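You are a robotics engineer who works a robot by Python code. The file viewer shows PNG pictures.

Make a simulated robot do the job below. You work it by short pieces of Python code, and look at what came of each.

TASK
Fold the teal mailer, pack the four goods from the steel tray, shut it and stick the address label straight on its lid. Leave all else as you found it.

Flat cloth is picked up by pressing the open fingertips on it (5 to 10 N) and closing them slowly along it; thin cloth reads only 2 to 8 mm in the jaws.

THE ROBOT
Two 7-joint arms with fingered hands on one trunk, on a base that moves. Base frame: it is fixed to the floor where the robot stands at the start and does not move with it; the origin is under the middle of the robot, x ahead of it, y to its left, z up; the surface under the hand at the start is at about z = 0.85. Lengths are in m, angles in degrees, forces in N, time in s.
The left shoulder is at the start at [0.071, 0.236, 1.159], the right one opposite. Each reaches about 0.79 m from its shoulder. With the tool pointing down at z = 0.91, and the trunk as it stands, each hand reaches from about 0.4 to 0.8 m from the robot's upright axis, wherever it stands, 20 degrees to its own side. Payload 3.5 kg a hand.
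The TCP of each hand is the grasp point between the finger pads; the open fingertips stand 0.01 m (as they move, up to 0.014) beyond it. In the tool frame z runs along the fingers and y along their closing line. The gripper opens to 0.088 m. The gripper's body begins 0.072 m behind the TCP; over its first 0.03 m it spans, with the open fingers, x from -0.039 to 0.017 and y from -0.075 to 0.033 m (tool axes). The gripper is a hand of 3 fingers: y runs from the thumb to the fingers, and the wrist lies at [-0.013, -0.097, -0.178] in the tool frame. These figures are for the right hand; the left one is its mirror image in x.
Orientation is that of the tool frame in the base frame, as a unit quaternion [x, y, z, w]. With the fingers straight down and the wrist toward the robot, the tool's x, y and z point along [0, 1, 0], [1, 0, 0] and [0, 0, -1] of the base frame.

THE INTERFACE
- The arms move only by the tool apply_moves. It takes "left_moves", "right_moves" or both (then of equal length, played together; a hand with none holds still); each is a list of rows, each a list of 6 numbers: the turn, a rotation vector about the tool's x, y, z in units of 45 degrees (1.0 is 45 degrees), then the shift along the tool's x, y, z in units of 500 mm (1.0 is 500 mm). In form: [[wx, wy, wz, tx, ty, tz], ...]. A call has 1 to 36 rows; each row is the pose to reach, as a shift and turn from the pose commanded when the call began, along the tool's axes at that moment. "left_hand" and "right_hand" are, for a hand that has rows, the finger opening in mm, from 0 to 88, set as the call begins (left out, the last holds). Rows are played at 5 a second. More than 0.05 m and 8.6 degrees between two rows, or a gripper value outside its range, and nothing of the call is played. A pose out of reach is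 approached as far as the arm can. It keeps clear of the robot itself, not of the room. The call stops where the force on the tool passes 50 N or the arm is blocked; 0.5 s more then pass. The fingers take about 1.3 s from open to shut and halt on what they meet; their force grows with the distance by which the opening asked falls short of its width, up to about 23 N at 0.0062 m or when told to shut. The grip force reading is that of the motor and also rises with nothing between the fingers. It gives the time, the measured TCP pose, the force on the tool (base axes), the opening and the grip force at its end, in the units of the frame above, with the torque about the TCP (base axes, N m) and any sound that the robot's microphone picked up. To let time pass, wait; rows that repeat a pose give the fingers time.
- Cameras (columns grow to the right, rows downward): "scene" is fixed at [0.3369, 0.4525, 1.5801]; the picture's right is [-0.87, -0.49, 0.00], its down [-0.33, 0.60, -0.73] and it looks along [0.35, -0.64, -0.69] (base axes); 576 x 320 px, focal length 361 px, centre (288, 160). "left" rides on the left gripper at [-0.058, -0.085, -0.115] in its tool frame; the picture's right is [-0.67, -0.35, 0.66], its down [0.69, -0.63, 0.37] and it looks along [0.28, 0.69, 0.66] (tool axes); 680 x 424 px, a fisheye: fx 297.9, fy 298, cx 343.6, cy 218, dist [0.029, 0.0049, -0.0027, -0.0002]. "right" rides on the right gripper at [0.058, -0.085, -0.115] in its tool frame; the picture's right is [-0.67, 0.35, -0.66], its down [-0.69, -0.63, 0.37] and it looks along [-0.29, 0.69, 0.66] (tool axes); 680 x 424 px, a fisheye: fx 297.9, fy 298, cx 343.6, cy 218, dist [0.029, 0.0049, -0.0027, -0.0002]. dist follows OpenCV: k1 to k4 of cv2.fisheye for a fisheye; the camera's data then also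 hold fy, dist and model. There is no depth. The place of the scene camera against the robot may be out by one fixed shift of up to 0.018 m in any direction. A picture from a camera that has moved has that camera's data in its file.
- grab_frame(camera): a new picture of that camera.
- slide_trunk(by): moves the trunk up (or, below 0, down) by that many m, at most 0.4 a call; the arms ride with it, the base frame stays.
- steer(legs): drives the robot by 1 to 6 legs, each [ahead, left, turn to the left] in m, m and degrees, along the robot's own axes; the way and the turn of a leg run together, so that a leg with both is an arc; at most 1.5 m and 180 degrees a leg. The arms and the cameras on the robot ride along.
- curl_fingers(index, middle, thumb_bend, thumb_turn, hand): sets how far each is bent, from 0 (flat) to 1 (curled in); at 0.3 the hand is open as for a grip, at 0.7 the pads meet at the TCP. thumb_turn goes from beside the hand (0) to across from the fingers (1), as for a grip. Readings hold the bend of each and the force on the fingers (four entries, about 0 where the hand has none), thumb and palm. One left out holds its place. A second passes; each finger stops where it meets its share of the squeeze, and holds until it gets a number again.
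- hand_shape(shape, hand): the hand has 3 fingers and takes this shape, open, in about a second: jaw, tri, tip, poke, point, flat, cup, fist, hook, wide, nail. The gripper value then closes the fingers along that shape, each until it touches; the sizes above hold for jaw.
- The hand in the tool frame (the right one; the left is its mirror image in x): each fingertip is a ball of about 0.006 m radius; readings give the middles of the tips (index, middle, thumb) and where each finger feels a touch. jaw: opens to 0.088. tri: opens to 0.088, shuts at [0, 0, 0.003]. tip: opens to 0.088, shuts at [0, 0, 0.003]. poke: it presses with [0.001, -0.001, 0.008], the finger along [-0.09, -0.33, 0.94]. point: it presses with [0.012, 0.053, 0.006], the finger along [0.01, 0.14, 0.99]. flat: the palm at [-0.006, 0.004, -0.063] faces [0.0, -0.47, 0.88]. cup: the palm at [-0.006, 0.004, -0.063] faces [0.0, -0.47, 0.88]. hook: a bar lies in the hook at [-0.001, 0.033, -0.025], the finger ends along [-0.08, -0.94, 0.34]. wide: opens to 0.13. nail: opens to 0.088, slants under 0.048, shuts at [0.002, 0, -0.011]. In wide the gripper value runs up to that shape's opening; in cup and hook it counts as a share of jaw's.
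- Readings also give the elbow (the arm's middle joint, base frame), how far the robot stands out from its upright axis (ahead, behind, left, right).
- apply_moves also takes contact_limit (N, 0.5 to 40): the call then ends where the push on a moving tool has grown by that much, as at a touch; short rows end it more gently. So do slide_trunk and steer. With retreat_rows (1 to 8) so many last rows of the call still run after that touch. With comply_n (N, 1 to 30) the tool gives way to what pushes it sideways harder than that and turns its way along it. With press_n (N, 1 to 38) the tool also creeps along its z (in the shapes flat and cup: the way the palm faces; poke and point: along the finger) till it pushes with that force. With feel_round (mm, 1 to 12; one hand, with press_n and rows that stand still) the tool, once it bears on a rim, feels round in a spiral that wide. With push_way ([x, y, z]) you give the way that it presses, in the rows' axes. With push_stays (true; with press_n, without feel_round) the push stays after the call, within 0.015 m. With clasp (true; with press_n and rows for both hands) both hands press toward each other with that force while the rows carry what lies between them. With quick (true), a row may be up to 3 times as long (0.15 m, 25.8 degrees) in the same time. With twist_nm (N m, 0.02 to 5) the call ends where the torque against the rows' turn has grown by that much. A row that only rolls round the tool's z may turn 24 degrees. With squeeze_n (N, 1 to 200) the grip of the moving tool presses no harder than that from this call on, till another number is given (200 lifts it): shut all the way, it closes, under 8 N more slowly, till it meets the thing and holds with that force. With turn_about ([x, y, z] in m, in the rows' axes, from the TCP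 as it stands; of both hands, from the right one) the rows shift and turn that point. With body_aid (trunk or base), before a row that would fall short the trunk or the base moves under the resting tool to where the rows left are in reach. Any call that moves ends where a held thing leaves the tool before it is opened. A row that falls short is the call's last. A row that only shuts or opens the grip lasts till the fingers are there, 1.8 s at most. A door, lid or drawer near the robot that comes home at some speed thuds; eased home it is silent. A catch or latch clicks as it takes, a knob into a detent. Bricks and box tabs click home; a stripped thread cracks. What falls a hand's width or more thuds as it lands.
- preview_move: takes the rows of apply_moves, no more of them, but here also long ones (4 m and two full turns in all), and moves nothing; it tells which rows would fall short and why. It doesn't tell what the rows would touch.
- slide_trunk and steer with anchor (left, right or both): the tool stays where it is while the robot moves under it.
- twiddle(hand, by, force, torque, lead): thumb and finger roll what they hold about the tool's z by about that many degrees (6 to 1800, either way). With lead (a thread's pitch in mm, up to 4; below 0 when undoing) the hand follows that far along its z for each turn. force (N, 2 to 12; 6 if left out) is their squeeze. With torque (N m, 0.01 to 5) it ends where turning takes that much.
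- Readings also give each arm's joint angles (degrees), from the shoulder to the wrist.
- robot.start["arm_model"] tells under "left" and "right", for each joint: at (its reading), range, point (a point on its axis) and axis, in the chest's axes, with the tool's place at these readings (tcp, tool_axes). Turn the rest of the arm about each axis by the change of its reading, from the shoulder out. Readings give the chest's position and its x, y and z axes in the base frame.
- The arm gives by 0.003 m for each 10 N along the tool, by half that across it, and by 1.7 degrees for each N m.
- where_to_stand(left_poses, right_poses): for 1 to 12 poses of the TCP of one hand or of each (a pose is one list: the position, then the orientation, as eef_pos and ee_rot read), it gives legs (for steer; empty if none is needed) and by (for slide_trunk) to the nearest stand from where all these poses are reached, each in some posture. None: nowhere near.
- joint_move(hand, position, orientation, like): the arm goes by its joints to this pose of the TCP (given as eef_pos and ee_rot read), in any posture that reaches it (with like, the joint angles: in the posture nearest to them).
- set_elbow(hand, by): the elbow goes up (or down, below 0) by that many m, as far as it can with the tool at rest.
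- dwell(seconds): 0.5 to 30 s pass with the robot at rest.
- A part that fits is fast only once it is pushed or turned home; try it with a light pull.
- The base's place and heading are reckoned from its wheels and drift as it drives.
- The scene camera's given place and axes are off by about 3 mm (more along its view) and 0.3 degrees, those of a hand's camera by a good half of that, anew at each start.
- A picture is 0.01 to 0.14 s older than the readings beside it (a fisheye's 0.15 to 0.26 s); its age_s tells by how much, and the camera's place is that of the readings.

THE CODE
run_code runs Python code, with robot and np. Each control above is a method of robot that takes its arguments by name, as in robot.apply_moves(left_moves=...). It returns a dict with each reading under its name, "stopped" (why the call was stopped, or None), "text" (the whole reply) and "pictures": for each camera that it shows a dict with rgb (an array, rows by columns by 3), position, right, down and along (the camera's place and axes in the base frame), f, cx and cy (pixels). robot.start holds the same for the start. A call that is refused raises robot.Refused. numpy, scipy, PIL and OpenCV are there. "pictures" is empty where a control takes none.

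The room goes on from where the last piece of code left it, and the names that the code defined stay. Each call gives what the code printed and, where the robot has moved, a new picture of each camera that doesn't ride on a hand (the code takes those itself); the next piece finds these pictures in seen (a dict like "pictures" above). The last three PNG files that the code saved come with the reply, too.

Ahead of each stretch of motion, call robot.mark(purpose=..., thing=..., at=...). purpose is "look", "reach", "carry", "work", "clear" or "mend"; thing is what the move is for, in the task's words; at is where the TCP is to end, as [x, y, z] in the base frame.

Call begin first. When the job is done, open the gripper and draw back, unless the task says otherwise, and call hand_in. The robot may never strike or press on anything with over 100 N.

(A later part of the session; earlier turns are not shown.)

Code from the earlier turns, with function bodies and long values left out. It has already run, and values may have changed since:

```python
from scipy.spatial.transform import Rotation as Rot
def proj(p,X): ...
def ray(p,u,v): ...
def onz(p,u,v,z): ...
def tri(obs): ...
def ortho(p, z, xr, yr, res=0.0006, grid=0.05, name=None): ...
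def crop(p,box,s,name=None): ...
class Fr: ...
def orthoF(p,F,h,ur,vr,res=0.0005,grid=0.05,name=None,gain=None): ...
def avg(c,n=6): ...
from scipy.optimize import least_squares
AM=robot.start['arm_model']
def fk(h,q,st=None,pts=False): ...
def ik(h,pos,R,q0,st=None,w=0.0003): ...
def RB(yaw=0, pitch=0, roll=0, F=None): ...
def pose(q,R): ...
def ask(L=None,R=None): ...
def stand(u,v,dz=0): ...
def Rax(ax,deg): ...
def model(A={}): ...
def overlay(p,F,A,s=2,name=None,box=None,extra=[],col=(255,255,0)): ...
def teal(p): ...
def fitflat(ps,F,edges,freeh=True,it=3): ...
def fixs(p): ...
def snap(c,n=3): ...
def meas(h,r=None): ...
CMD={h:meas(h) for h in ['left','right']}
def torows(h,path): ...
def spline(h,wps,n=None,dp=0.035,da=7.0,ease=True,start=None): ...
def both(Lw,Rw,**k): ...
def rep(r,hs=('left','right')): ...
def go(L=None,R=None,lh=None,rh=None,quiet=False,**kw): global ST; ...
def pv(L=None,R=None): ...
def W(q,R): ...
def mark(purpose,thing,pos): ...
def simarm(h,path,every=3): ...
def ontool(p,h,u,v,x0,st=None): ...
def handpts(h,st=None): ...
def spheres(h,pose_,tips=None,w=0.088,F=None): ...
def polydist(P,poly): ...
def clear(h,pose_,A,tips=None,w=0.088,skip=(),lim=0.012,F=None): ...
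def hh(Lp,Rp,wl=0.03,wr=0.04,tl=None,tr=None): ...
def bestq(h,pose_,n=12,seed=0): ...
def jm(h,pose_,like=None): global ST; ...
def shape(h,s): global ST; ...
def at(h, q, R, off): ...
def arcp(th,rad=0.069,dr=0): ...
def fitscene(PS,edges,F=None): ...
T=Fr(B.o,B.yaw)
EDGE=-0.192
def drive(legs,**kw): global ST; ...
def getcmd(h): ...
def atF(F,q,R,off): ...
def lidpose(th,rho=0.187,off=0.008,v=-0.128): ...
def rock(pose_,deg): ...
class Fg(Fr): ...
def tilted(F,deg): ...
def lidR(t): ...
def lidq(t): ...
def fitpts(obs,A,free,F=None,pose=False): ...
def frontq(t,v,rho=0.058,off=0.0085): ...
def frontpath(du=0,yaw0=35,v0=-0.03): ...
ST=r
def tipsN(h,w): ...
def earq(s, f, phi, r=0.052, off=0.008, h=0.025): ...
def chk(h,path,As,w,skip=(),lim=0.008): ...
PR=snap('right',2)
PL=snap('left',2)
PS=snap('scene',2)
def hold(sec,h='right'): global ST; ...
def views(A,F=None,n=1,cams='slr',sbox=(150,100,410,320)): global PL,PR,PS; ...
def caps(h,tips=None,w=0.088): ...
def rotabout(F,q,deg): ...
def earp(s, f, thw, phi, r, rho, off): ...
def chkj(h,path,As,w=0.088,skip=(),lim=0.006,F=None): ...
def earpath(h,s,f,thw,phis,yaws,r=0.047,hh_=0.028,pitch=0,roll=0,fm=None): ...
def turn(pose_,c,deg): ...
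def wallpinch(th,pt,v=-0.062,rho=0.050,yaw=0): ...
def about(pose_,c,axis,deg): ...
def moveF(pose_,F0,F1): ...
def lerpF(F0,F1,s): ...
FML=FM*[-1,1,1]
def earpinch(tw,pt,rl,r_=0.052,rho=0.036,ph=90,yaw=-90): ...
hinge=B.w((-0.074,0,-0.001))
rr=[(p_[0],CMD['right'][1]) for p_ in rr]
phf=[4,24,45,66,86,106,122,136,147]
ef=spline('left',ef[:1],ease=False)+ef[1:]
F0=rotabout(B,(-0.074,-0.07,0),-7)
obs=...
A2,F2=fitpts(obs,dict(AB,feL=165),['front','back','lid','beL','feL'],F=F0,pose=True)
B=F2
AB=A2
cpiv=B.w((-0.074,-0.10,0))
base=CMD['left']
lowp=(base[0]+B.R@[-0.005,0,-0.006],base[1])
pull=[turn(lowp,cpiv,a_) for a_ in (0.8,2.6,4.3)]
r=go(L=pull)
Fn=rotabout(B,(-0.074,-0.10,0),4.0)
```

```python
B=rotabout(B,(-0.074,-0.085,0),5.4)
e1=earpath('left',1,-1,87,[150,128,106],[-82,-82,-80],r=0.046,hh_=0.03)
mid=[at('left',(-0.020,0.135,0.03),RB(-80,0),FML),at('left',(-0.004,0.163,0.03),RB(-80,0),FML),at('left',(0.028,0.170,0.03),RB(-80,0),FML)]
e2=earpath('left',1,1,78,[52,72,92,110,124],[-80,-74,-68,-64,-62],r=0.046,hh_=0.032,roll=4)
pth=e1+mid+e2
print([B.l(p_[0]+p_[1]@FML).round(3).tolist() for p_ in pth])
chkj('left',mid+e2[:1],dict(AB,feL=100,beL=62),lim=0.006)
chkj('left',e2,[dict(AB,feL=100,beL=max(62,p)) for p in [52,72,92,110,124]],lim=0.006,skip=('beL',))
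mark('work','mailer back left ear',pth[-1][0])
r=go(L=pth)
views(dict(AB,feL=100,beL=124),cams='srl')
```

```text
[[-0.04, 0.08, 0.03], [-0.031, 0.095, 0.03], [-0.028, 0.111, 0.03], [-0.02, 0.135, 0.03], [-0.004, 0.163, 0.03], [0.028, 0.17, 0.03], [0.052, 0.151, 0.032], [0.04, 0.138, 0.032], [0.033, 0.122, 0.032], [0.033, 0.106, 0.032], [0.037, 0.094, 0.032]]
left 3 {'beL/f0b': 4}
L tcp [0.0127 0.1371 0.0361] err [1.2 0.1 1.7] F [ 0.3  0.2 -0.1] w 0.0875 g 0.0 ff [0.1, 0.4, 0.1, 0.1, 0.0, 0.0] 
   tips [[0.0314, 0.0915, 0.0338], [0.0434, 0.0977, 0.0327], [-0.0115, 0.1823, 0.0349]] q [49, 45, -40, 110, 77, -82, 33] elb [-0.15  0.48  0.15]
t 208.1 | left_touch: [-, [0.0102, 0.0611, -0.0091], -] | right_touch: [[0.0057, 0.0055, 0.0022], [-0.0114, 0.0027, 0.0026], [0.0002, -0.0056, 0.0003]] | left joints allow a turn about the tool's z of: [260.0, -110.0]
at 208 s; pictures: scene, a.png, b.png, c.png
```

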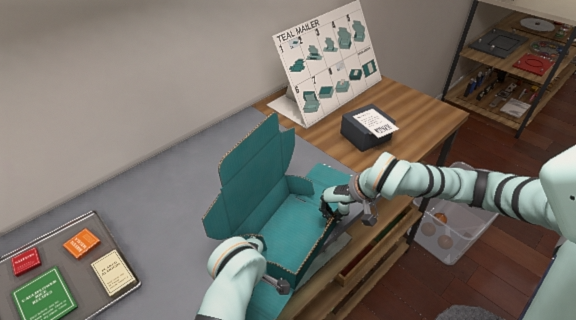

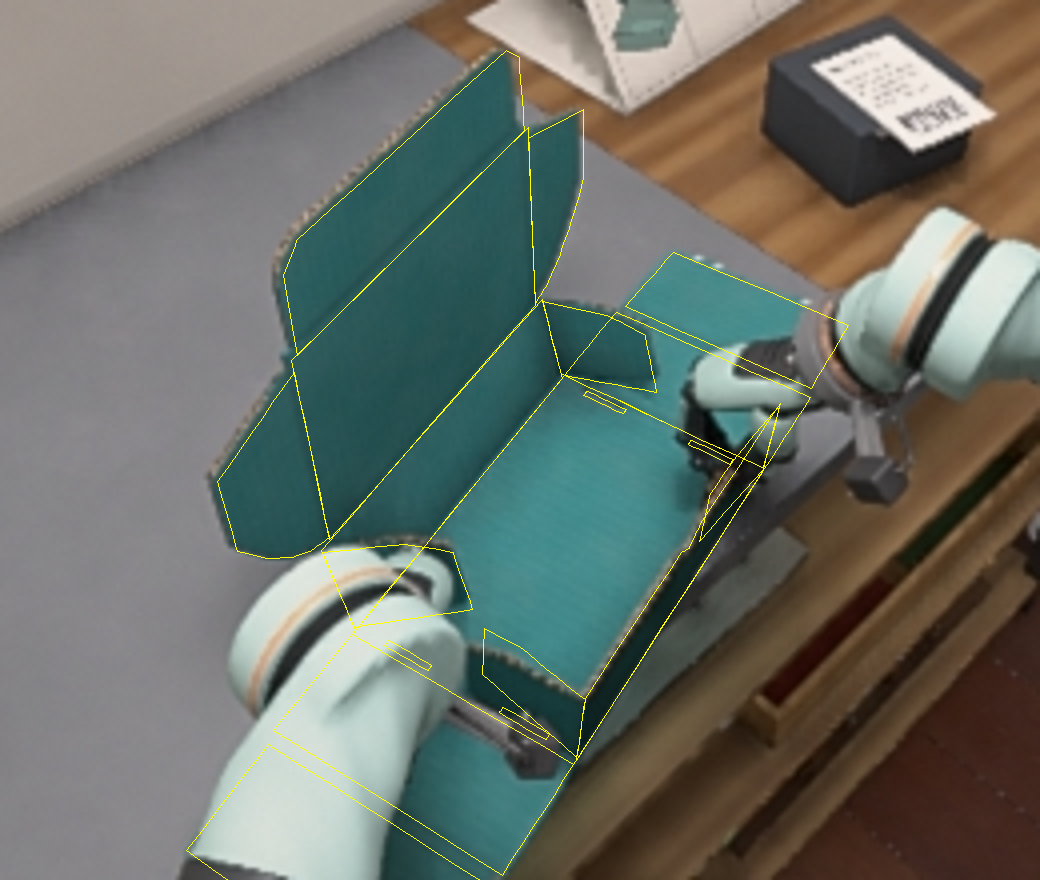

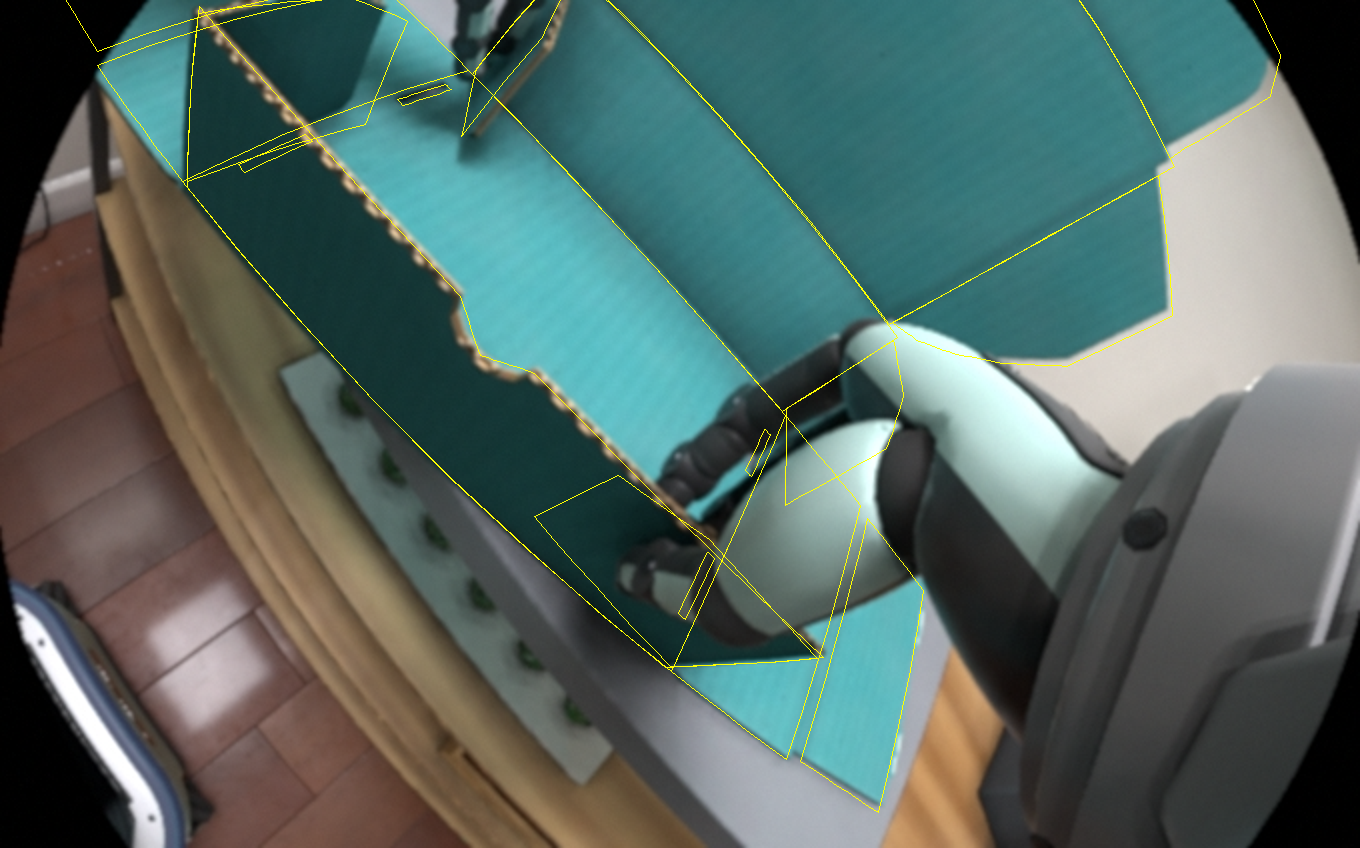

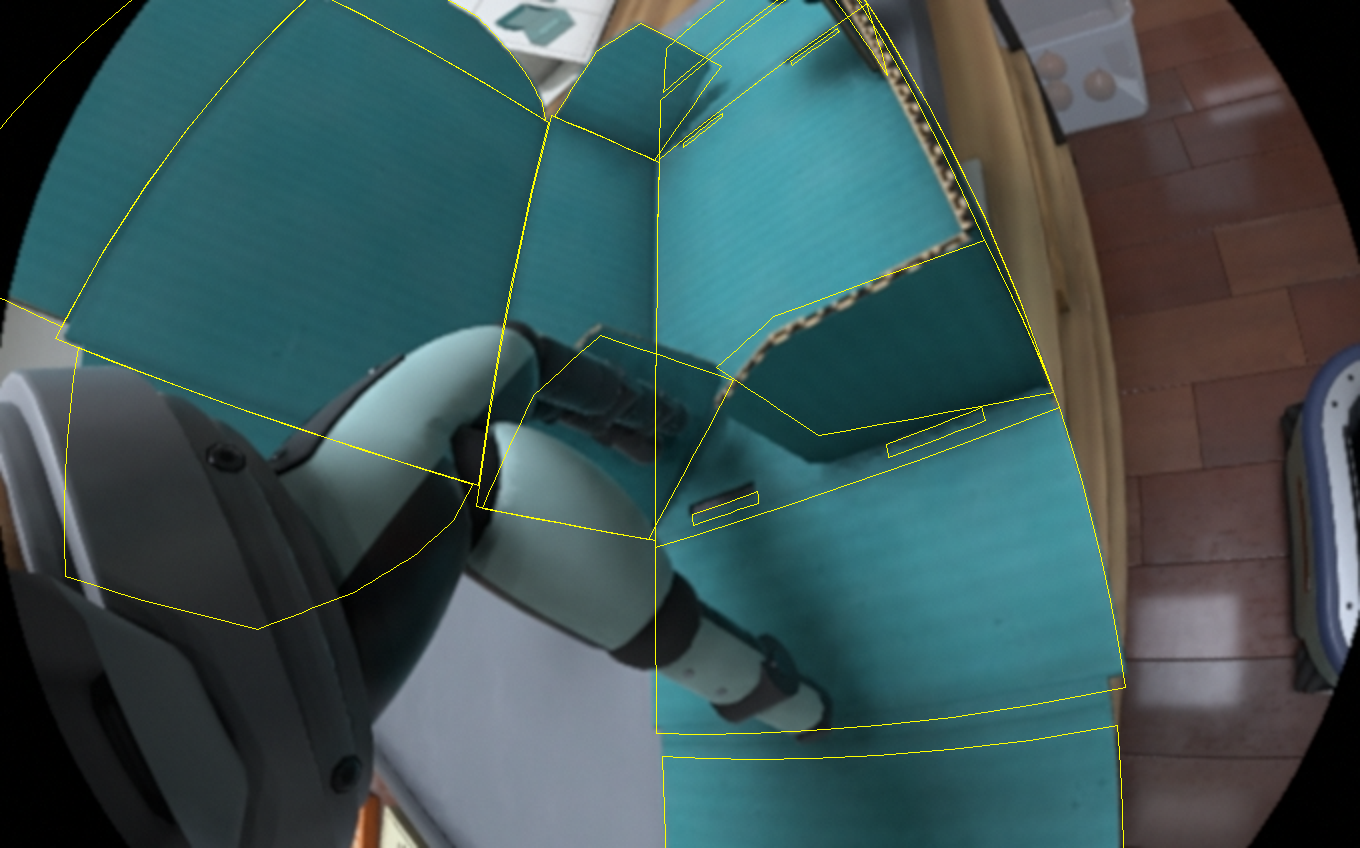

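```python
AB=dict(AB,feL=91,beL=80,front=88)
F58=np.array([0.002,0.035,0.004]); T58=np.array([0,-0.035,0.002])
back=earpath('left',1,1,78,[104,84,66],[-66,-70,-74],r=0.046,hh_=0.032,roll=3)
pre=at('left',(-0.050,0.283,-0.024),RB(-79,52),F58)
trav=spline('left',[at('left',(0.01,0.19,0.042),RB(-77,10),F58),at('left',(-0.035,0.255,0.04),RB(-79,28),F58),at('left',(-0.052,0.287,0.012),RB(-79,44),F58),pre],start=back[-1])
print(len(trav)); chkj('left',trav,AB,w=[0.08,0.07]+[0.058]*20,lim=0.01)
def tabclear(h,ps_,w):
    out=(9,'')
    for nm,c,r_ in spheres(h,ps_,None,w):
        t=T.l(B.w(c)); dx=max(EDGE-t[0],0); dz=max(t[2]+0.002,0); d=np.hypot(dx,dz)-r_
        out=min(out,(round(d,3),nm))
    return out
print([tabclear('left',p_,0.058) for p_ in trav])
simarm('left',back+trav,3); r=pv(L=back+trav)
```

```text
10
[(np.float64(0.029), 'thtip'), (np.float64(0.029), 'thtip'), (np.float64(0.027), 'thtip'), (np.float64(0.033), 'thtip'), (np.float64(0.04), 'f1tip'), (np.float64(0.042), 'f1tip'), (np.float64(0.042), 'f1tip'), (np.float64(0.04), 'f1tip'), (np.float64(0.037), 'f1tip'), (np.float64(0.034), 'f1tip')]
0 [ 47.  48. -38. 109.  82. -79.  25.] 0.0 0.0 elbow [-0.15  0.5   0.16] wrist [-0.03  0.25  0.21]
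3 [ 41.  53. -31. 107.  95. -75.   2.] 0.0 0.0 elbow [-0.17  0.53  0.16] wrist [-0.    0.31  0.21]
6 [ 17.  58. -13. 113. 111. -62. -25.] 0.0 0.0 elbow [-0.26  0.59  0.14] wrist [-0.04  0.41  0.17]
9 [ -1.  46.   3. 106. 134. -69. -56.] 0.0 0.0 elbow [-0.35  0.59  0.09] wrist [-0.08  0.49  0.09]
12 [  0.  33.   4.  88. 149. -83. -73.] 0.0 0.0 elbow [-0.36  0.53  0.04] wrist [-0.08  0.51 -0.02]
preview: every row is in reach
left fingertips at the last pose, as now bent (base frame): [[0.531, 0.297, 0.842], [0.545, 0.298, 0.841], [0.528, 0.36, 0.764]]
at 208 s; pictures: scene
```

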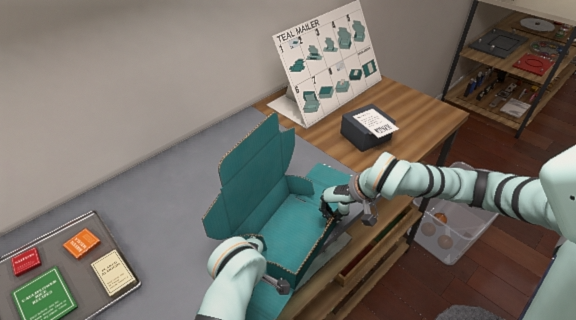

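```python
r=go(L=back,quiet=True)
mark('reach','mailer left side wall',pre[0])
r=go(L=trav,lh=58)
views(AB)
```

```text
L tcp [-0.0562  0.3156 -0.0229] err [0. 0. 0.] F [ 0.  -0.2  0.4] w 0.0604 g 0.0 ff [0.0, 0.0, 0.0, 0.1, 0.0, 0.1] 
   tips [[-0.0571, 0.2889, -0.0002], [-0.0426, 0.2914, 0.001], [-0.0599, 0.3382, -0.0525]] q [-2, 44, -1, 95, 150, -72, -74] elb [-0.36  0.57  0.08]
t 213.0 | right_touch: [[0.0044, 0.0062, 0.0018], [-0.0102, 0.0039, 0.0024], [-0.0008, -0.0056, 0.0015]] | left joints allow a turn about the tool's z of: [190.0, -110.0] | the left forearm leant on something, up to 42 N | stopped in row 10 (left hand): the arm was blocked (forearm on something outside); the commanded pose is now the measured one
at 213 s; pictures: scene, a.png, b.png, c.png
```

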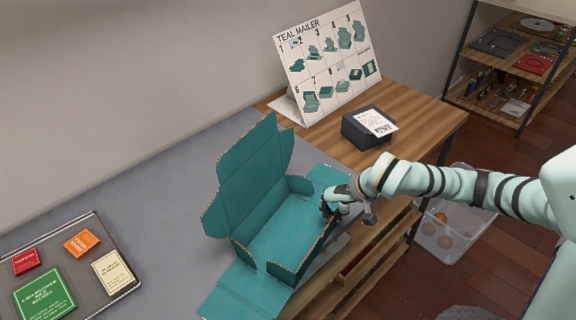

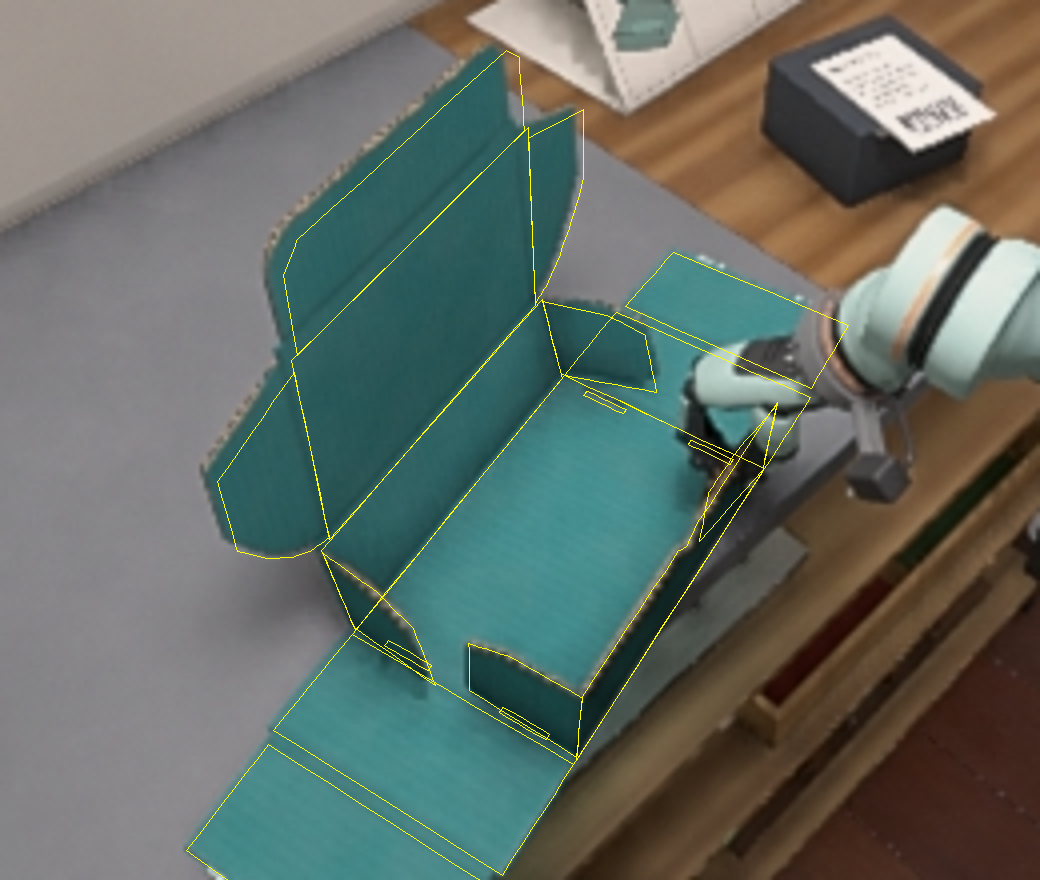

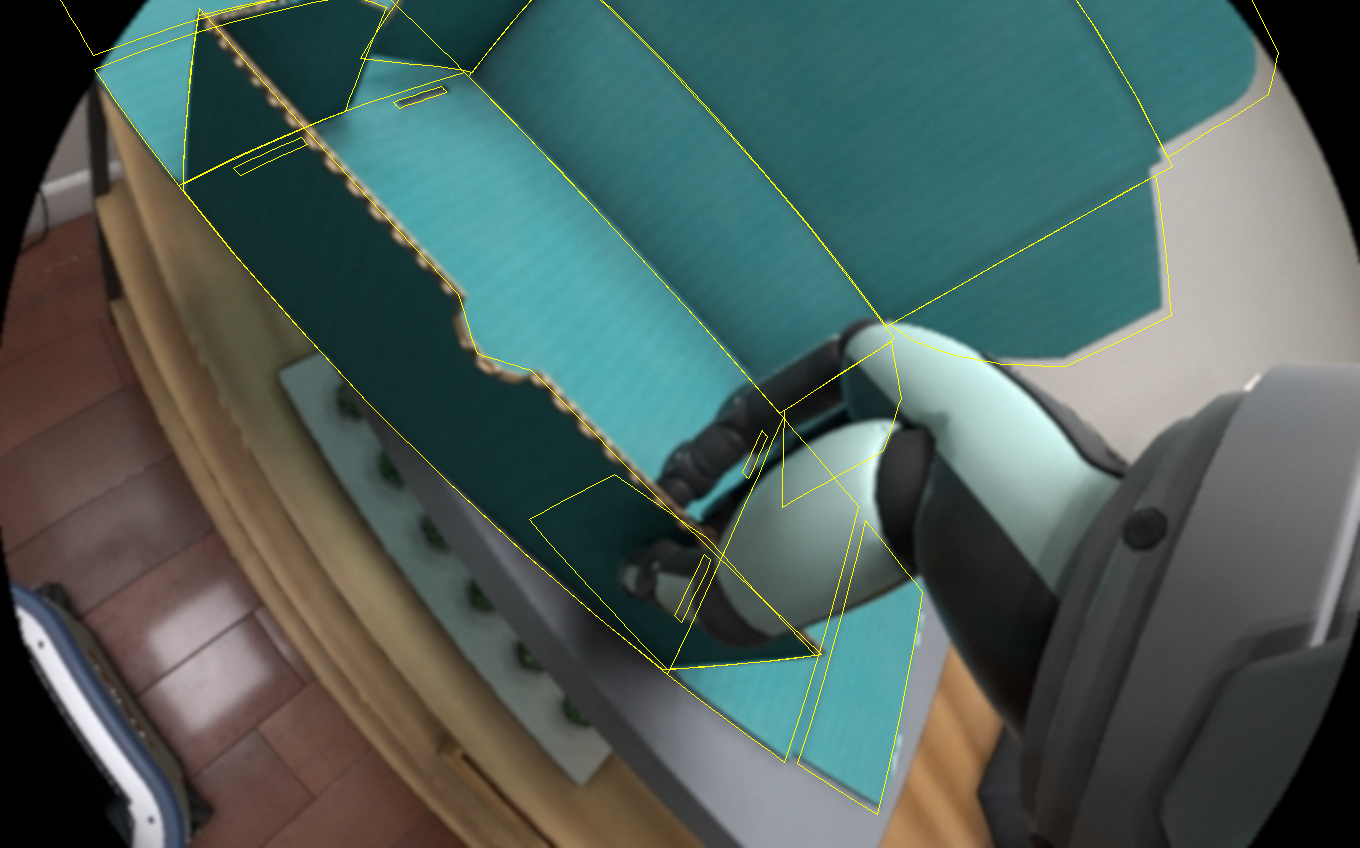

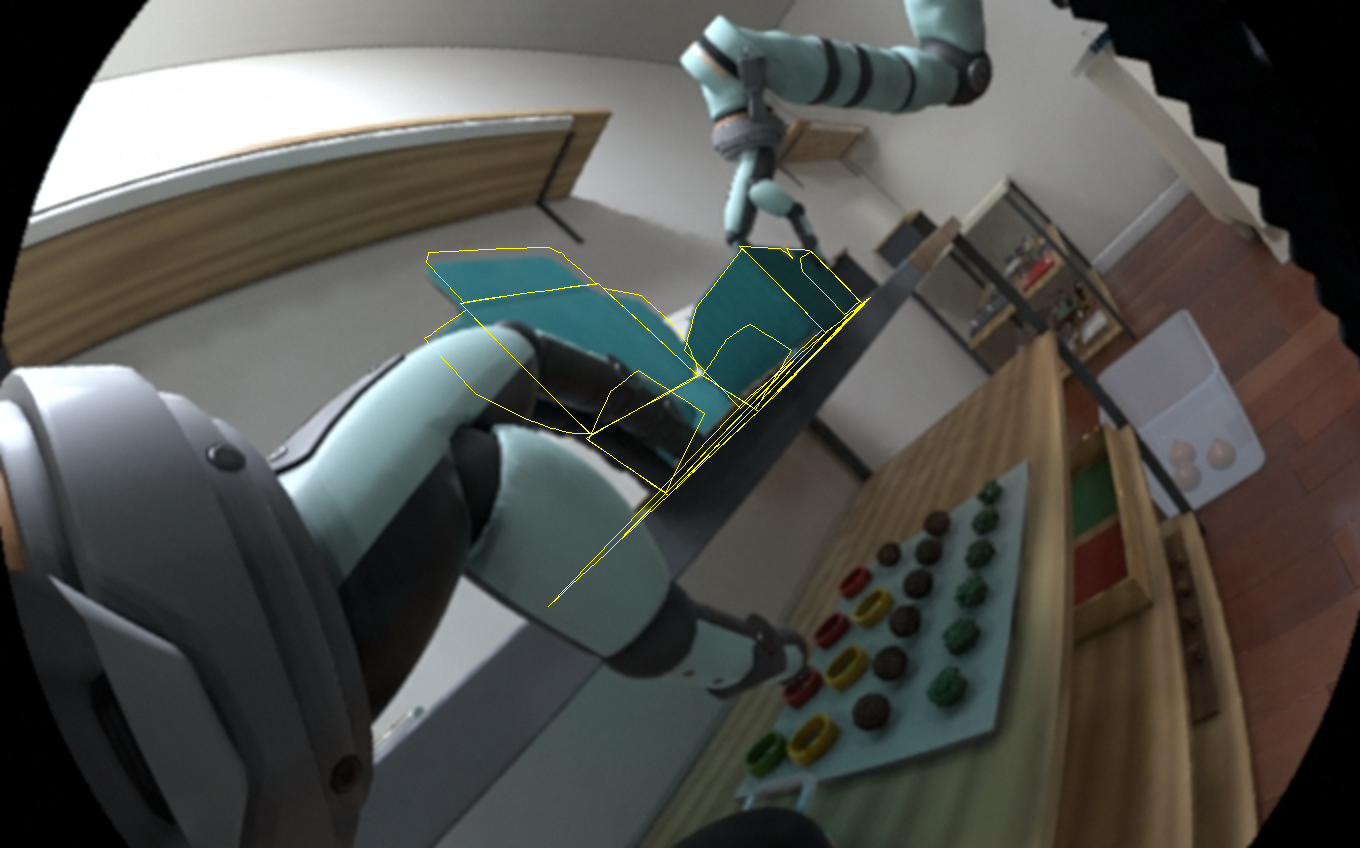

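```python
print(ST['text'][-1500:])
pics={}
def ispic(v): return isinstance(v,dict) and 'rgb' in v and 'position' in v
for k,v in list(globals().items()):
    if ispic(v): pics[k]=v
    elif isinstance(v,dict) and 'pictures' in v and isinstance(v['pictures'],dict):
        for c,p in v['pictures'].items():
            if ispic(p): pics[k+'.'+c]=p
for c,p in robot.start['pictures'].items(): pics['start.'+c]=p
for k,p in pics.items():
    for q in [(-0.45,0.42,0.0)]:
        X=T.w(q); d=X-np.array(p['position']); ang=np.degrees(np.arccos(d@np.array(p['along'])/np.linalg.norm(d)))
        print(k,p['rgb'].shape,T.l(np.array(p['position'])).round(2),'ang',round(ang),np.round(proj(p,X)))
```

```text
e: [-0.01, -0.01, -0.02]
left_gripper_width: 0.0604
left_grip_force: 0.0
left_shape: jaw
left_bend: [0.43, 0.44, 0.43, 0.99]
left_finger forces: [0.0, 0.0, 0.0, 0.1, 0.0, 0.1]
left_fingertips: [[-0.0057, 0.0344, 0.0038], [0.009, 0.0354, 0.0033], [0.0003, -0.0373, 0.0032]]
left_joint angles: [-1.6, 43.8, -0.7, 95.4, 150.3, -72.4, -74.3]
left_elbow: [0.241, 0.609, 0.9301]
right_eef_pos: [0.4989, -0.0415, 0.9015]
right_ee_rot: [0.717, 0.697, -0.006, -0.005]
right_force: [0.3, -1.4, 1.9]
right_ft_torque: [-0.01, -0.04, 0.0]
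right_gripper_width: 0.0082
right_grip_force: 22.9
right_shape: jaw
right_bend: [0.7, 0.7, 0.66, 1.0]
right_finger forces: [8.0, 12.9, 0.1, 0.1, 20.3, 0.0]
right_fingertips: [[0.0052, 0.0091, 0.0019], [-0.0096, 0.007, 0.0021], [-0.0008, -0.0077, 0.001]]
right_touch: [[0.0044, 0.0062, 0.0018], [-0.0102, 0.0039, 0.0024], [-0.0008, -0.0056, 0.0015]]
right_joint angles: [43.5, 35.8, -34.9, 121.7, 67.7, -114.9, 83.0]
right_elbow: [0.2201, -0.2408, 0.9619]
left joints allow a turn about the tool's z of: [190.0, -110.0]
the left forearm leant on something, up to 42 N
trunk travel left (down, up): [-0.23, 0.225]
robot x, y, heading: [0.0795, 0.189, -16.2]
stands out: [0.514, 0.251, 0.523, 0.446]
chest position: [0.0898, 0.1877, 1.1532]
chest axes: [[0.9514, -0.2762, -0.1361], [0.2788, 0.9604, -0.0005], [0.1308, -0.0374, 0.9907]]
stops so far: 2
stopped in row 10 (left hand): the arm was blocked (forearm on something outside); the commanded pose is now the measured one
S.scene (320, 576, 3) [-0.47  0.34  0.73] ang 50 [234. 586.]
S.right (424, 680, 3) [-0.32 -0.35  0.31] ang 87 [-47. -53.]
S.left (424, 680, 3) [-0.22 -0.05  0.36] ang 60 [299. 536.]
ps (320, 576, 3) [-0.48  0.35  0.73] ang 49 [237. 573.]
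ps0 (320, 576, 3) [-0.48  0.35  0.73] ang 49 [237. 573.]
pp (320, 576, 3) [-0.47  0.35  0.73] ang 50 [239. 580.]
PL (424, 680, 3) [-0.36  0.39 -0.01] ang 148 [423.  76.]
PR (424, 680, 3) [-0.27 -0.05  0.17] ang 97 [-121.  -36.]
PS (320, 576, 3) [-0.48  0.35  0.73] ang 49 [237. 573.]
start.scene (320, 576, 3) [-0.47  0.34  0.73] ang 50 [234. 586.]
start.right (424, 680, 3) [-0.32 -0.35  0.31] ang 87 [-47. -53.]
start.left (424, 680, 3) [-0.22 -0.05  0.36] ang 60 [299. 536.]
at 213 s; pictures: none, as the robot has not moved
```

```python
def fakepic(h,pose_,like):
    p,R=meas(h); q=dict(like)
    for k in ('right','down','along'): q[k]=pose_[1]@R.T@np.array(like[k])
    q['position']=pose_[0]+pose_[1]@R.T@(np.array(like['position'])-p); return q
Fa=Fr(T.w((-0.1165,-0.009,0)),T.yaw+13.62)
q=fakepic('left',(Fa.w((0.0401,0.2591,0.041)),RB(-88,0,0,F=Fa)),PL)
for px in [(1293,553),(1310,540),(1360,650),(1240,535),(1360,470)]:
    print(px,T.l(onz(q,px[0]/2,px[1]/2,0.0)).round(2),'dir',(T.R.T@ray(q,px[0]/2,px[1]/2)).round(2),T.l(q['position']).round(2))
q=fakepic('left',(Fa.w((-0.114,0.203,0.0333)),RB(-76,0,0,F=Fa)),PL)
for px in [(1240,680),(1250,760),(1190,665),(1360,660)]:
    print(px,T.l(onz(q,px[0]/2,px[1]/2,0.0)).round(2),'dir',(T.R.T@ray(q,px[0]/2,px[1]/2)).round(2),T.l(q['position']).round(2))
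Fb=Fr(T.w((-0.147,-0.0087,0)),T.yaw+23.59)
q=fakepic('right',(Fb.w((-0.0613,-0.1263,0.0312)),RB(75,0,0,F=Fb)),PR)
for px in [(365,340),(400,260),(480,140),(545,20),(400,340),(530,240),(640,110),(720,20)]:
    print(px,T.l(onz(q,px[0]/2,px[1]/2,0.0)).round(2),'dir',(T.R.T@ray(q,px[0]/2,px[1]/2)).round(2),T.l(q['position']).round(2))
from PIL import Image
Image.fromarray(robot.start['pictures']['left']['rgb']).resize((1360,848)).save('a.png')
Image.fromarray(robot.start['pictures']['right']['rgb']).resize((1360,848)).save('b.png')
```

```text
(1293, 553) [-0.52  0.25 -0.85] dir [-0.29 -0.06 -0.96] [-0.22  0.32  0.16]
(1310, 540) [-0.55  0.25 -0.85] dir [-0.31 -0.06 -0.95] [-0.22  0.32  0.16]
(1360, 650) [-0.55  0.43 -0.85] dir [-0.31  0.11 -0.94] [-0.22  0.32  0.16]
(1240, 535) [-0.45  0.19 -0.85] dir [-0.23 -0.13 -0.97] [-0.22  0.32  0.16]
(1360, 470) [-0.68  0.21 -0.85] dir [-0.42 -0.1  -0.9 ] [-0.22  0.32  0.16]
(1240, 680) [-0.52  0.24 -0.85] dir [-0.15  0.03 -0.99] [-0.36  0.21  0.15]
(1250, 760) [-0.52  0.35 -0.85] dir [-0.15  0.14 -0.98] [-0.36  0.21  0.15]
(1190, 665) [-0.45  0.2  -0.85] dir [-0.08 -0.01 -1.  ] [-0.36  0.21  0.15]
(1360, 660) [-0.71  0.26 -0.85] dir [-0.32  0.05 -0.94] [-0.36  0.21  0.15]
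(365, 340) [-0.53  0.32 -0.85] dir [-0.28  0.47 -0.84] [-0.2  -0.24  0.15]
(400, 260) [-0.65  0.5  -0.85] dir [-0.34  0.56 -0.76] [-0.2  -0.24  0.15]
(480, 140) [-0.89  0.94 -0.85] dir [-0.41  0.7  -0.59] [-0.2  -0.24  0.15]
(545, 20) [-1.39  1.67 -0.85] dir [-0.48  0.78 -0.41] [-0.2  -0.24  0.15]
(400, 340) [-0.49  0.38 -0.85] dir [-0.24  0.51 -0.82] [-0.2  -0.24  0.15]
(530, 240) [-0.56  0.85 -0.85] dir [-0.24  0.72 -0.65] [-0.2  -0.24  0.15]
(640, 110) [-0.88  1.77 -0.85] dir [-0.29  0.86 -0.42] [-0.2  -0.24  0.15]
(720, 20) [-1.51  3.49 -0.85] dir [-0.32  0.91 -0.24] [-0.2  -0.24  0.15]
at 213 s; pictures: a.png, b.png
```

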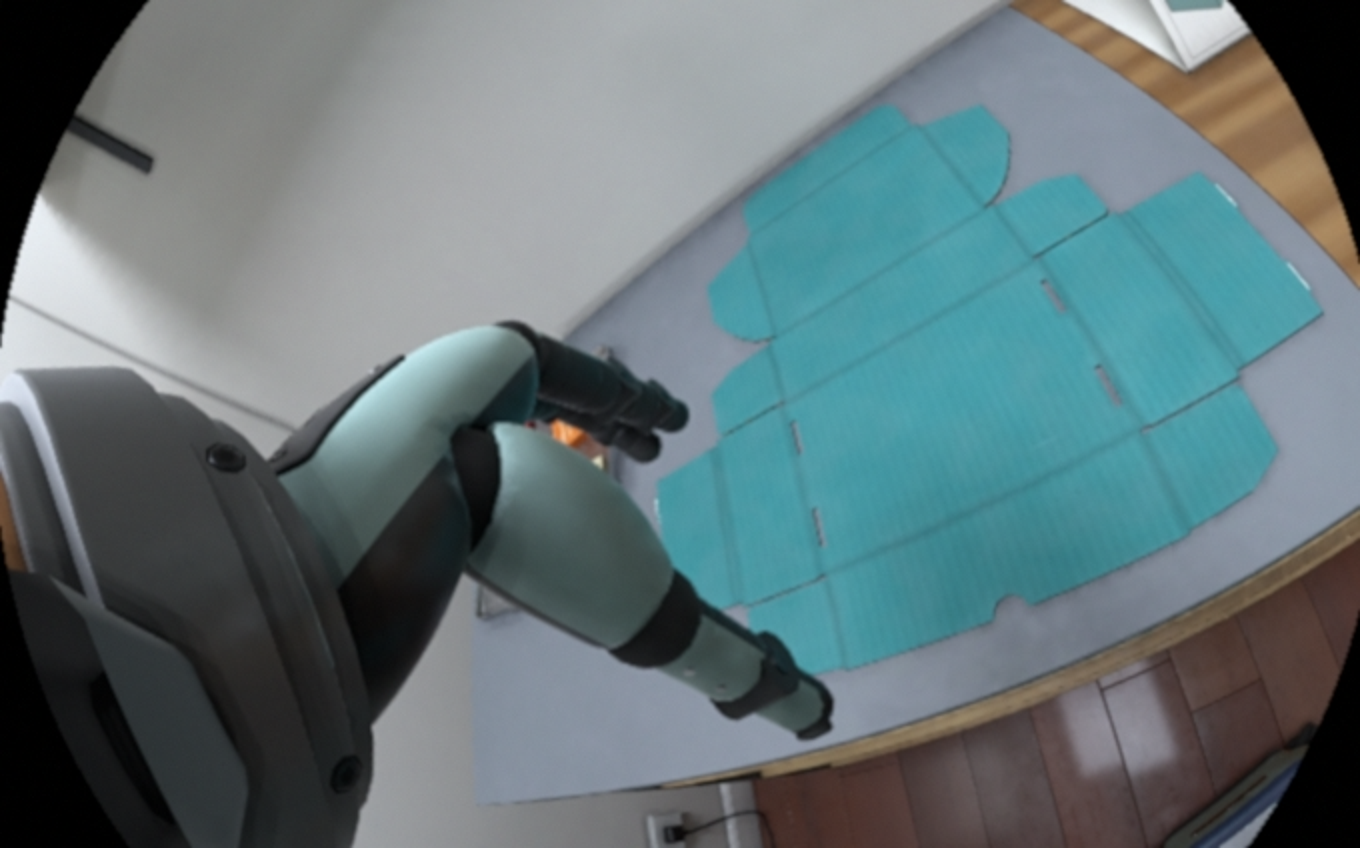

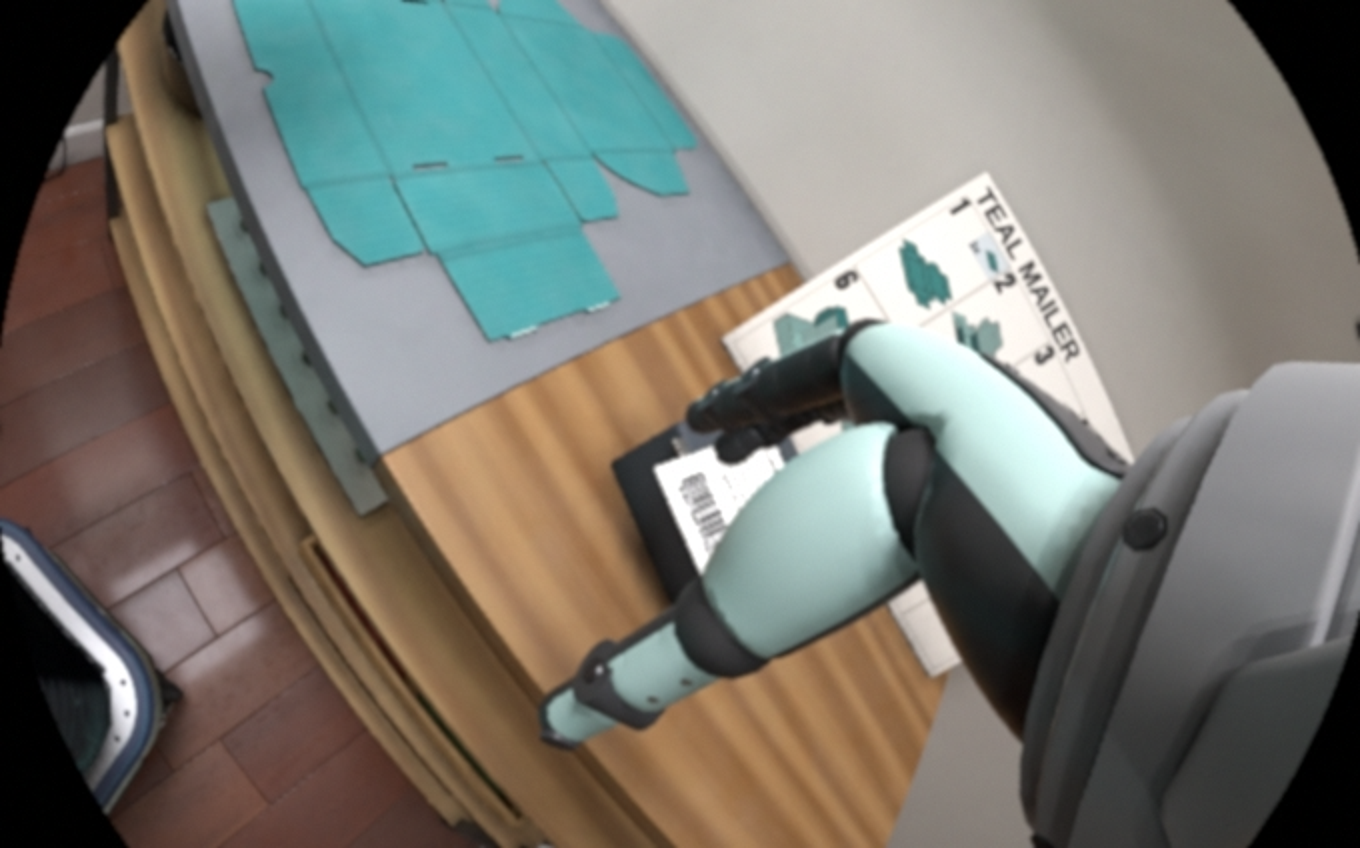

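```python
def armpts(h,q):
    PP=fk(h,q,ST,True)[2]; return T.l(PP[1]),T.l(PP[3]),T.l(PP[5])
def cabclear(q,h='left'):
    s,e,w=armpts(h,q); best=9
    for a,b,r_ in [(s,e,0.055),(e,w,0.047)]:
        for f in np.linspace(0,1,15):
            p=a+(b-a)*f; d=np.linalg.norm([max(p[0]+0.47,0),max(0.22-p[1],0),max(p[2]-0.02,0)])-r_; best=min(best,d)
    return round(best*1000)
qn=np.array(ST['left_joint angles']); print('now',[x.round(3) for x in armpts('left',qn)],cabclear(qn))
def ik_el(h,pose_,q0,eh):
    m=AM[h]; lo,hi=np.array(m['range']).T
    def f(q):
        p,Rt,PP=fk(h,q,ST,True)
        return np.r_[(p-pose_[0])*100,Rot.from_matrix(Rt@pose_[1].T).as_rotvec()*20,(T.l(PP[3])[2]-eh)*10,(q-q0)*0.0003]
    s=least_squares(f,np.clip(q0,lo+2.1,hi-2.1),bounds=(lo+2,hi-2),max_nfev=100)
    return s.x,np.linalg.norm(s.fun[:3])*10
for yw,pt in [(-79,52),(-88,52),(-88,45),(-88,40)]:
    ps_=at('left',(-0.046,0.252,-0.024),RB(yw,pt),F58)
    for eh in [0.12,0.16,0.2,0.24]:
        q,e=ik_el('left',ps_,qn,eh); print(yw,pt,eh,q.round(0),round(e,1),[x.round(2).tolist() for x in armpts('left',q)[1:]],cabclear(q),tabclear('left',ps_,0.058))
```

```text
now [array([-0.598,  0.261,  0.297]), array([-0.607,  0.469,  0.077]), array([-0.324,  0.471,  0.027])] -14
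-79 52 0.12 [  4.  47. -16.  90. 162. -63. -91.] 0.2 [[-0.58, 0.47, 0.08], [-0.31, 0.44, -0.02]] -26 (np.float64(0.023), 'f1tip')
-79 52 0.16 [  4.  47. -16.  90. 162. -63. -92.] 0.4 [[-0.58, 0.47, 0.08], [-0.31, 0.44, -0.01]] -25 (np.float64(0.023), 'f1tip')
-79 52 0.2 [  4.  47. -17.  90. 162. -63. -92.] 0.6 [[-0.58, 0.48, 0.08], [-0.31, 0.44, -0.01]] -25 (np.float64(0.023), 'f1tip')
-79 52 0.24 [  4.  47. -17.  90. 162. -62. -92.] 0.8 [[-0.58, 0.48, 0.08], [-0.31, 0.43, -0.01]] -24 (np.float64(0.023), 'f1tip')
-88 52 0.12 [ 10.  44. -15.  82. 162. -79. -83.] 0.2 [[-0.55, 0.46, 0.08], [-0.28, 0.45, -0.02]] -18 (np.float64(0.022), 'f1tip')
-88 52 0.16 [ 10.  45. -15.  82. 162. -79. -83.] 0.3 [[-0.55, 0.46, 0.08], [-0.28, 0.45, -0.01]] -17 (np.float64(0.022), 'f1tip')
-88 52 0.2 [ 10.  45. -15.  82. 162. -78. -83.] 0.5 [[-0.55, 0.46, 0.08], [-0.28, 0.45, -0.01]] -17 (np.float64(0.022), 'f1tip')
-88 52 0.24 [ 10.  45. -16.  82. 162. -78. -83.] 0.7 [[-0.55, 0.47, 0.08], [-0.28, 0.45, -0.01]] -16 (np.float64(0.022), 'f1tip')
-88 45 0.12 [ 12.  54. -23.  88. 162. -68. -86.] 0.1 [[-0.54, 0.49, 0.11], [-0.28, 0.44, 0.01]] 12 (np.float64(0.022), 'f1b')
-88 45 0.16 [ 12.  54. -24.  88. 162. -68. -86.] 0.3 [[-0.54, 0.49, 0.11], [-0.28, 0.44, 0.01]] 13 (np.float64(0.022), 'f1b')
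-88 45 0.2 [ 12.  54. -24.  88. 162. -67. -86.] 0.5 [[-0.54, 0.5, 0.11], [-0.28, 0.44, 0.01]] 14 (np.float64(0.022), 'f1b')
-88 45 0.24 [ 12.  54. -24.  88. 162. -67. -86.] 0.7 [[-0.54, 0.5, 0.11], [-0.28, 0.44, 0.01]] 15 (np.float64(0.022), 'f1b')
-88 40 0.12 [ 12.  56. -23.  91. 156. -64. -82.] 0.0 [[-0.54, 0.5, 0.12], [-0.28, 0.44, 0.03]] 25 (np.float64(0.022), 'f1b')
-88 40 0.16 [ 14.  60. -30.  92. 162. -60. -88.] 0.1 [[-0.53, 0.51, 0.14], [-0.28, 0.44, 0.03]] 38 (np.float64(0.022), 'f1b')
-88 40 0.2 [ 14.  61. -30.  92. 162. -60. -88.] 0.4 [[-0.53, 0.51, 0.14], [-0.28, 0.44, 0.03]] 39 (np.float64(0.022), 'f1b')
-88 40 0.24 [ 15.  61. -30.  92. 162. -60. -88.] 0.6 [[-0.53, 0.51, 0.14], [-0.28, 0.44, 0.03]] 40 (np.float64(0.022), 'f1b')
at 213 s; pictures: none, as the robot has not moved
```

```python
getcmd('right')
mark('mend','mailer front wall',CMD['right'][0])
r=go(R=[CMD['right']]*3,press_n=12,push_stays=True)
mark('mend','mailer left side wall',pre[0])
r=robot.set_elbow(hand='left',by=0.05); ST=r; rep(r,['left']); print(cabclear(np.array(r['left_joint angles'])))
getcmd('left')
pre=at('left',(-0.047,0.279,-0.021),RB(-87,42),F58)
pth=spline('left',[pre],n=3)
q=np.array(ST['left_joint angles'],float)
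for p_ in pth:
    q,e,a=ik('left',p_[0],p_[1],q,ST); print(q.round(0),cabclear(q))
```

```text
right cmd-meas [-0.6 -0.4 -0.5]
R tcp [-0.071  -0.065   0.0486] err [0. 0. 0.] F [-0.2  1.9  9.2] w 0.0091 g 23.2 ff [8.8, 12.4, 0.0, 0.1, 21.0, 0.1] 
   tips [[-0.061, -0.0613, 0.0465], [-0.0642, -0.0753, 0.0454], [-0.0779, -0.0647, 0.0471]] q [43, 36, -35, 122, 67, -114, 83] elb [-0.34 -0.27  0.11]
t 214.2 | right_touch: [[0.004, 0.0071, 0.0019], [-0.0101, 0.0033, 0.0029], [-0.0007, -0.0042, 0.0019]] | right joints allow a turn about the tool's z of: [30.0, -160.0]
L tcp [-0.055   0.314  -0.0225] err [ 1.2 -1.6  0.4] F [-0.3 -0.5  0.1] w 0.0604 g 0.0 ff [0.0, 0.0, 0.0, 0.0, 0.0, 0.0] 
   tips [[-0.0559, 0.2873, 0.0002], [-0.0414, 0.2898, 0.0014], [-0.0587, 0.3366, -0.0521]] q [0, 54, -12, 95, 162, -63, -87] elb [-0.34  0.6   0.12]
t 215.2 | right_touch: [[0.0037, 0.0072, 0.0006], [-0.0034, 0.005, 0.0046], [-0.0005, -0.0038, 0.0009]]
5
left cmd-meas [-0.2  0.9  0.2]
[  3.  55. -14.  93. 162. -65. -86.] 9
[  6.  56. -17.  91. 161. -67. -84.] 14
[  8.  56. -19.  89. 160. -69. -83.] 19
at 215 s; pictures: scene
```

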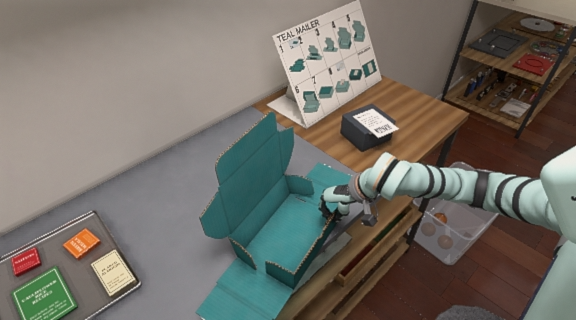

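```python
mark('reach','mailer left side wall',pre[0])
r=go(L=pth); print(cabclear(np.array(r['left_joint angles'])))
views(AB,cams='l')
crop(PL,(240,150,440,300),6,'a.png')
```

```text
L tcp [-0.0502  0.308  -0.0432] err [ 0.3  0.5 -1.8] F [ 0.  -0.5  0.4] w 0.0604 g 0.1 ff [0.0, 0.0, 0.1, 0.1, 0.1, 0.0] 
   tips [[-0.0545, 0.2797, -0.0229], [-0.0398, 0.2801, -0.0218], [-0.0512, 0.3335, -0.0706]] q [7, 54, -15, 90, 157, -71, -80] elb [-0.31  0.59  0.11]
t 216.3 | right_touch: [[0.005, 0.0065, 0.0016], [-0.0067, 0.0054, 0.003], [-0.0003, -0.0037, 0.0005]] | left joints allow a turn about the tool's z of: [180.0, -100.0]
12
at 216 s; pictures: scene, c.png, a.png
```

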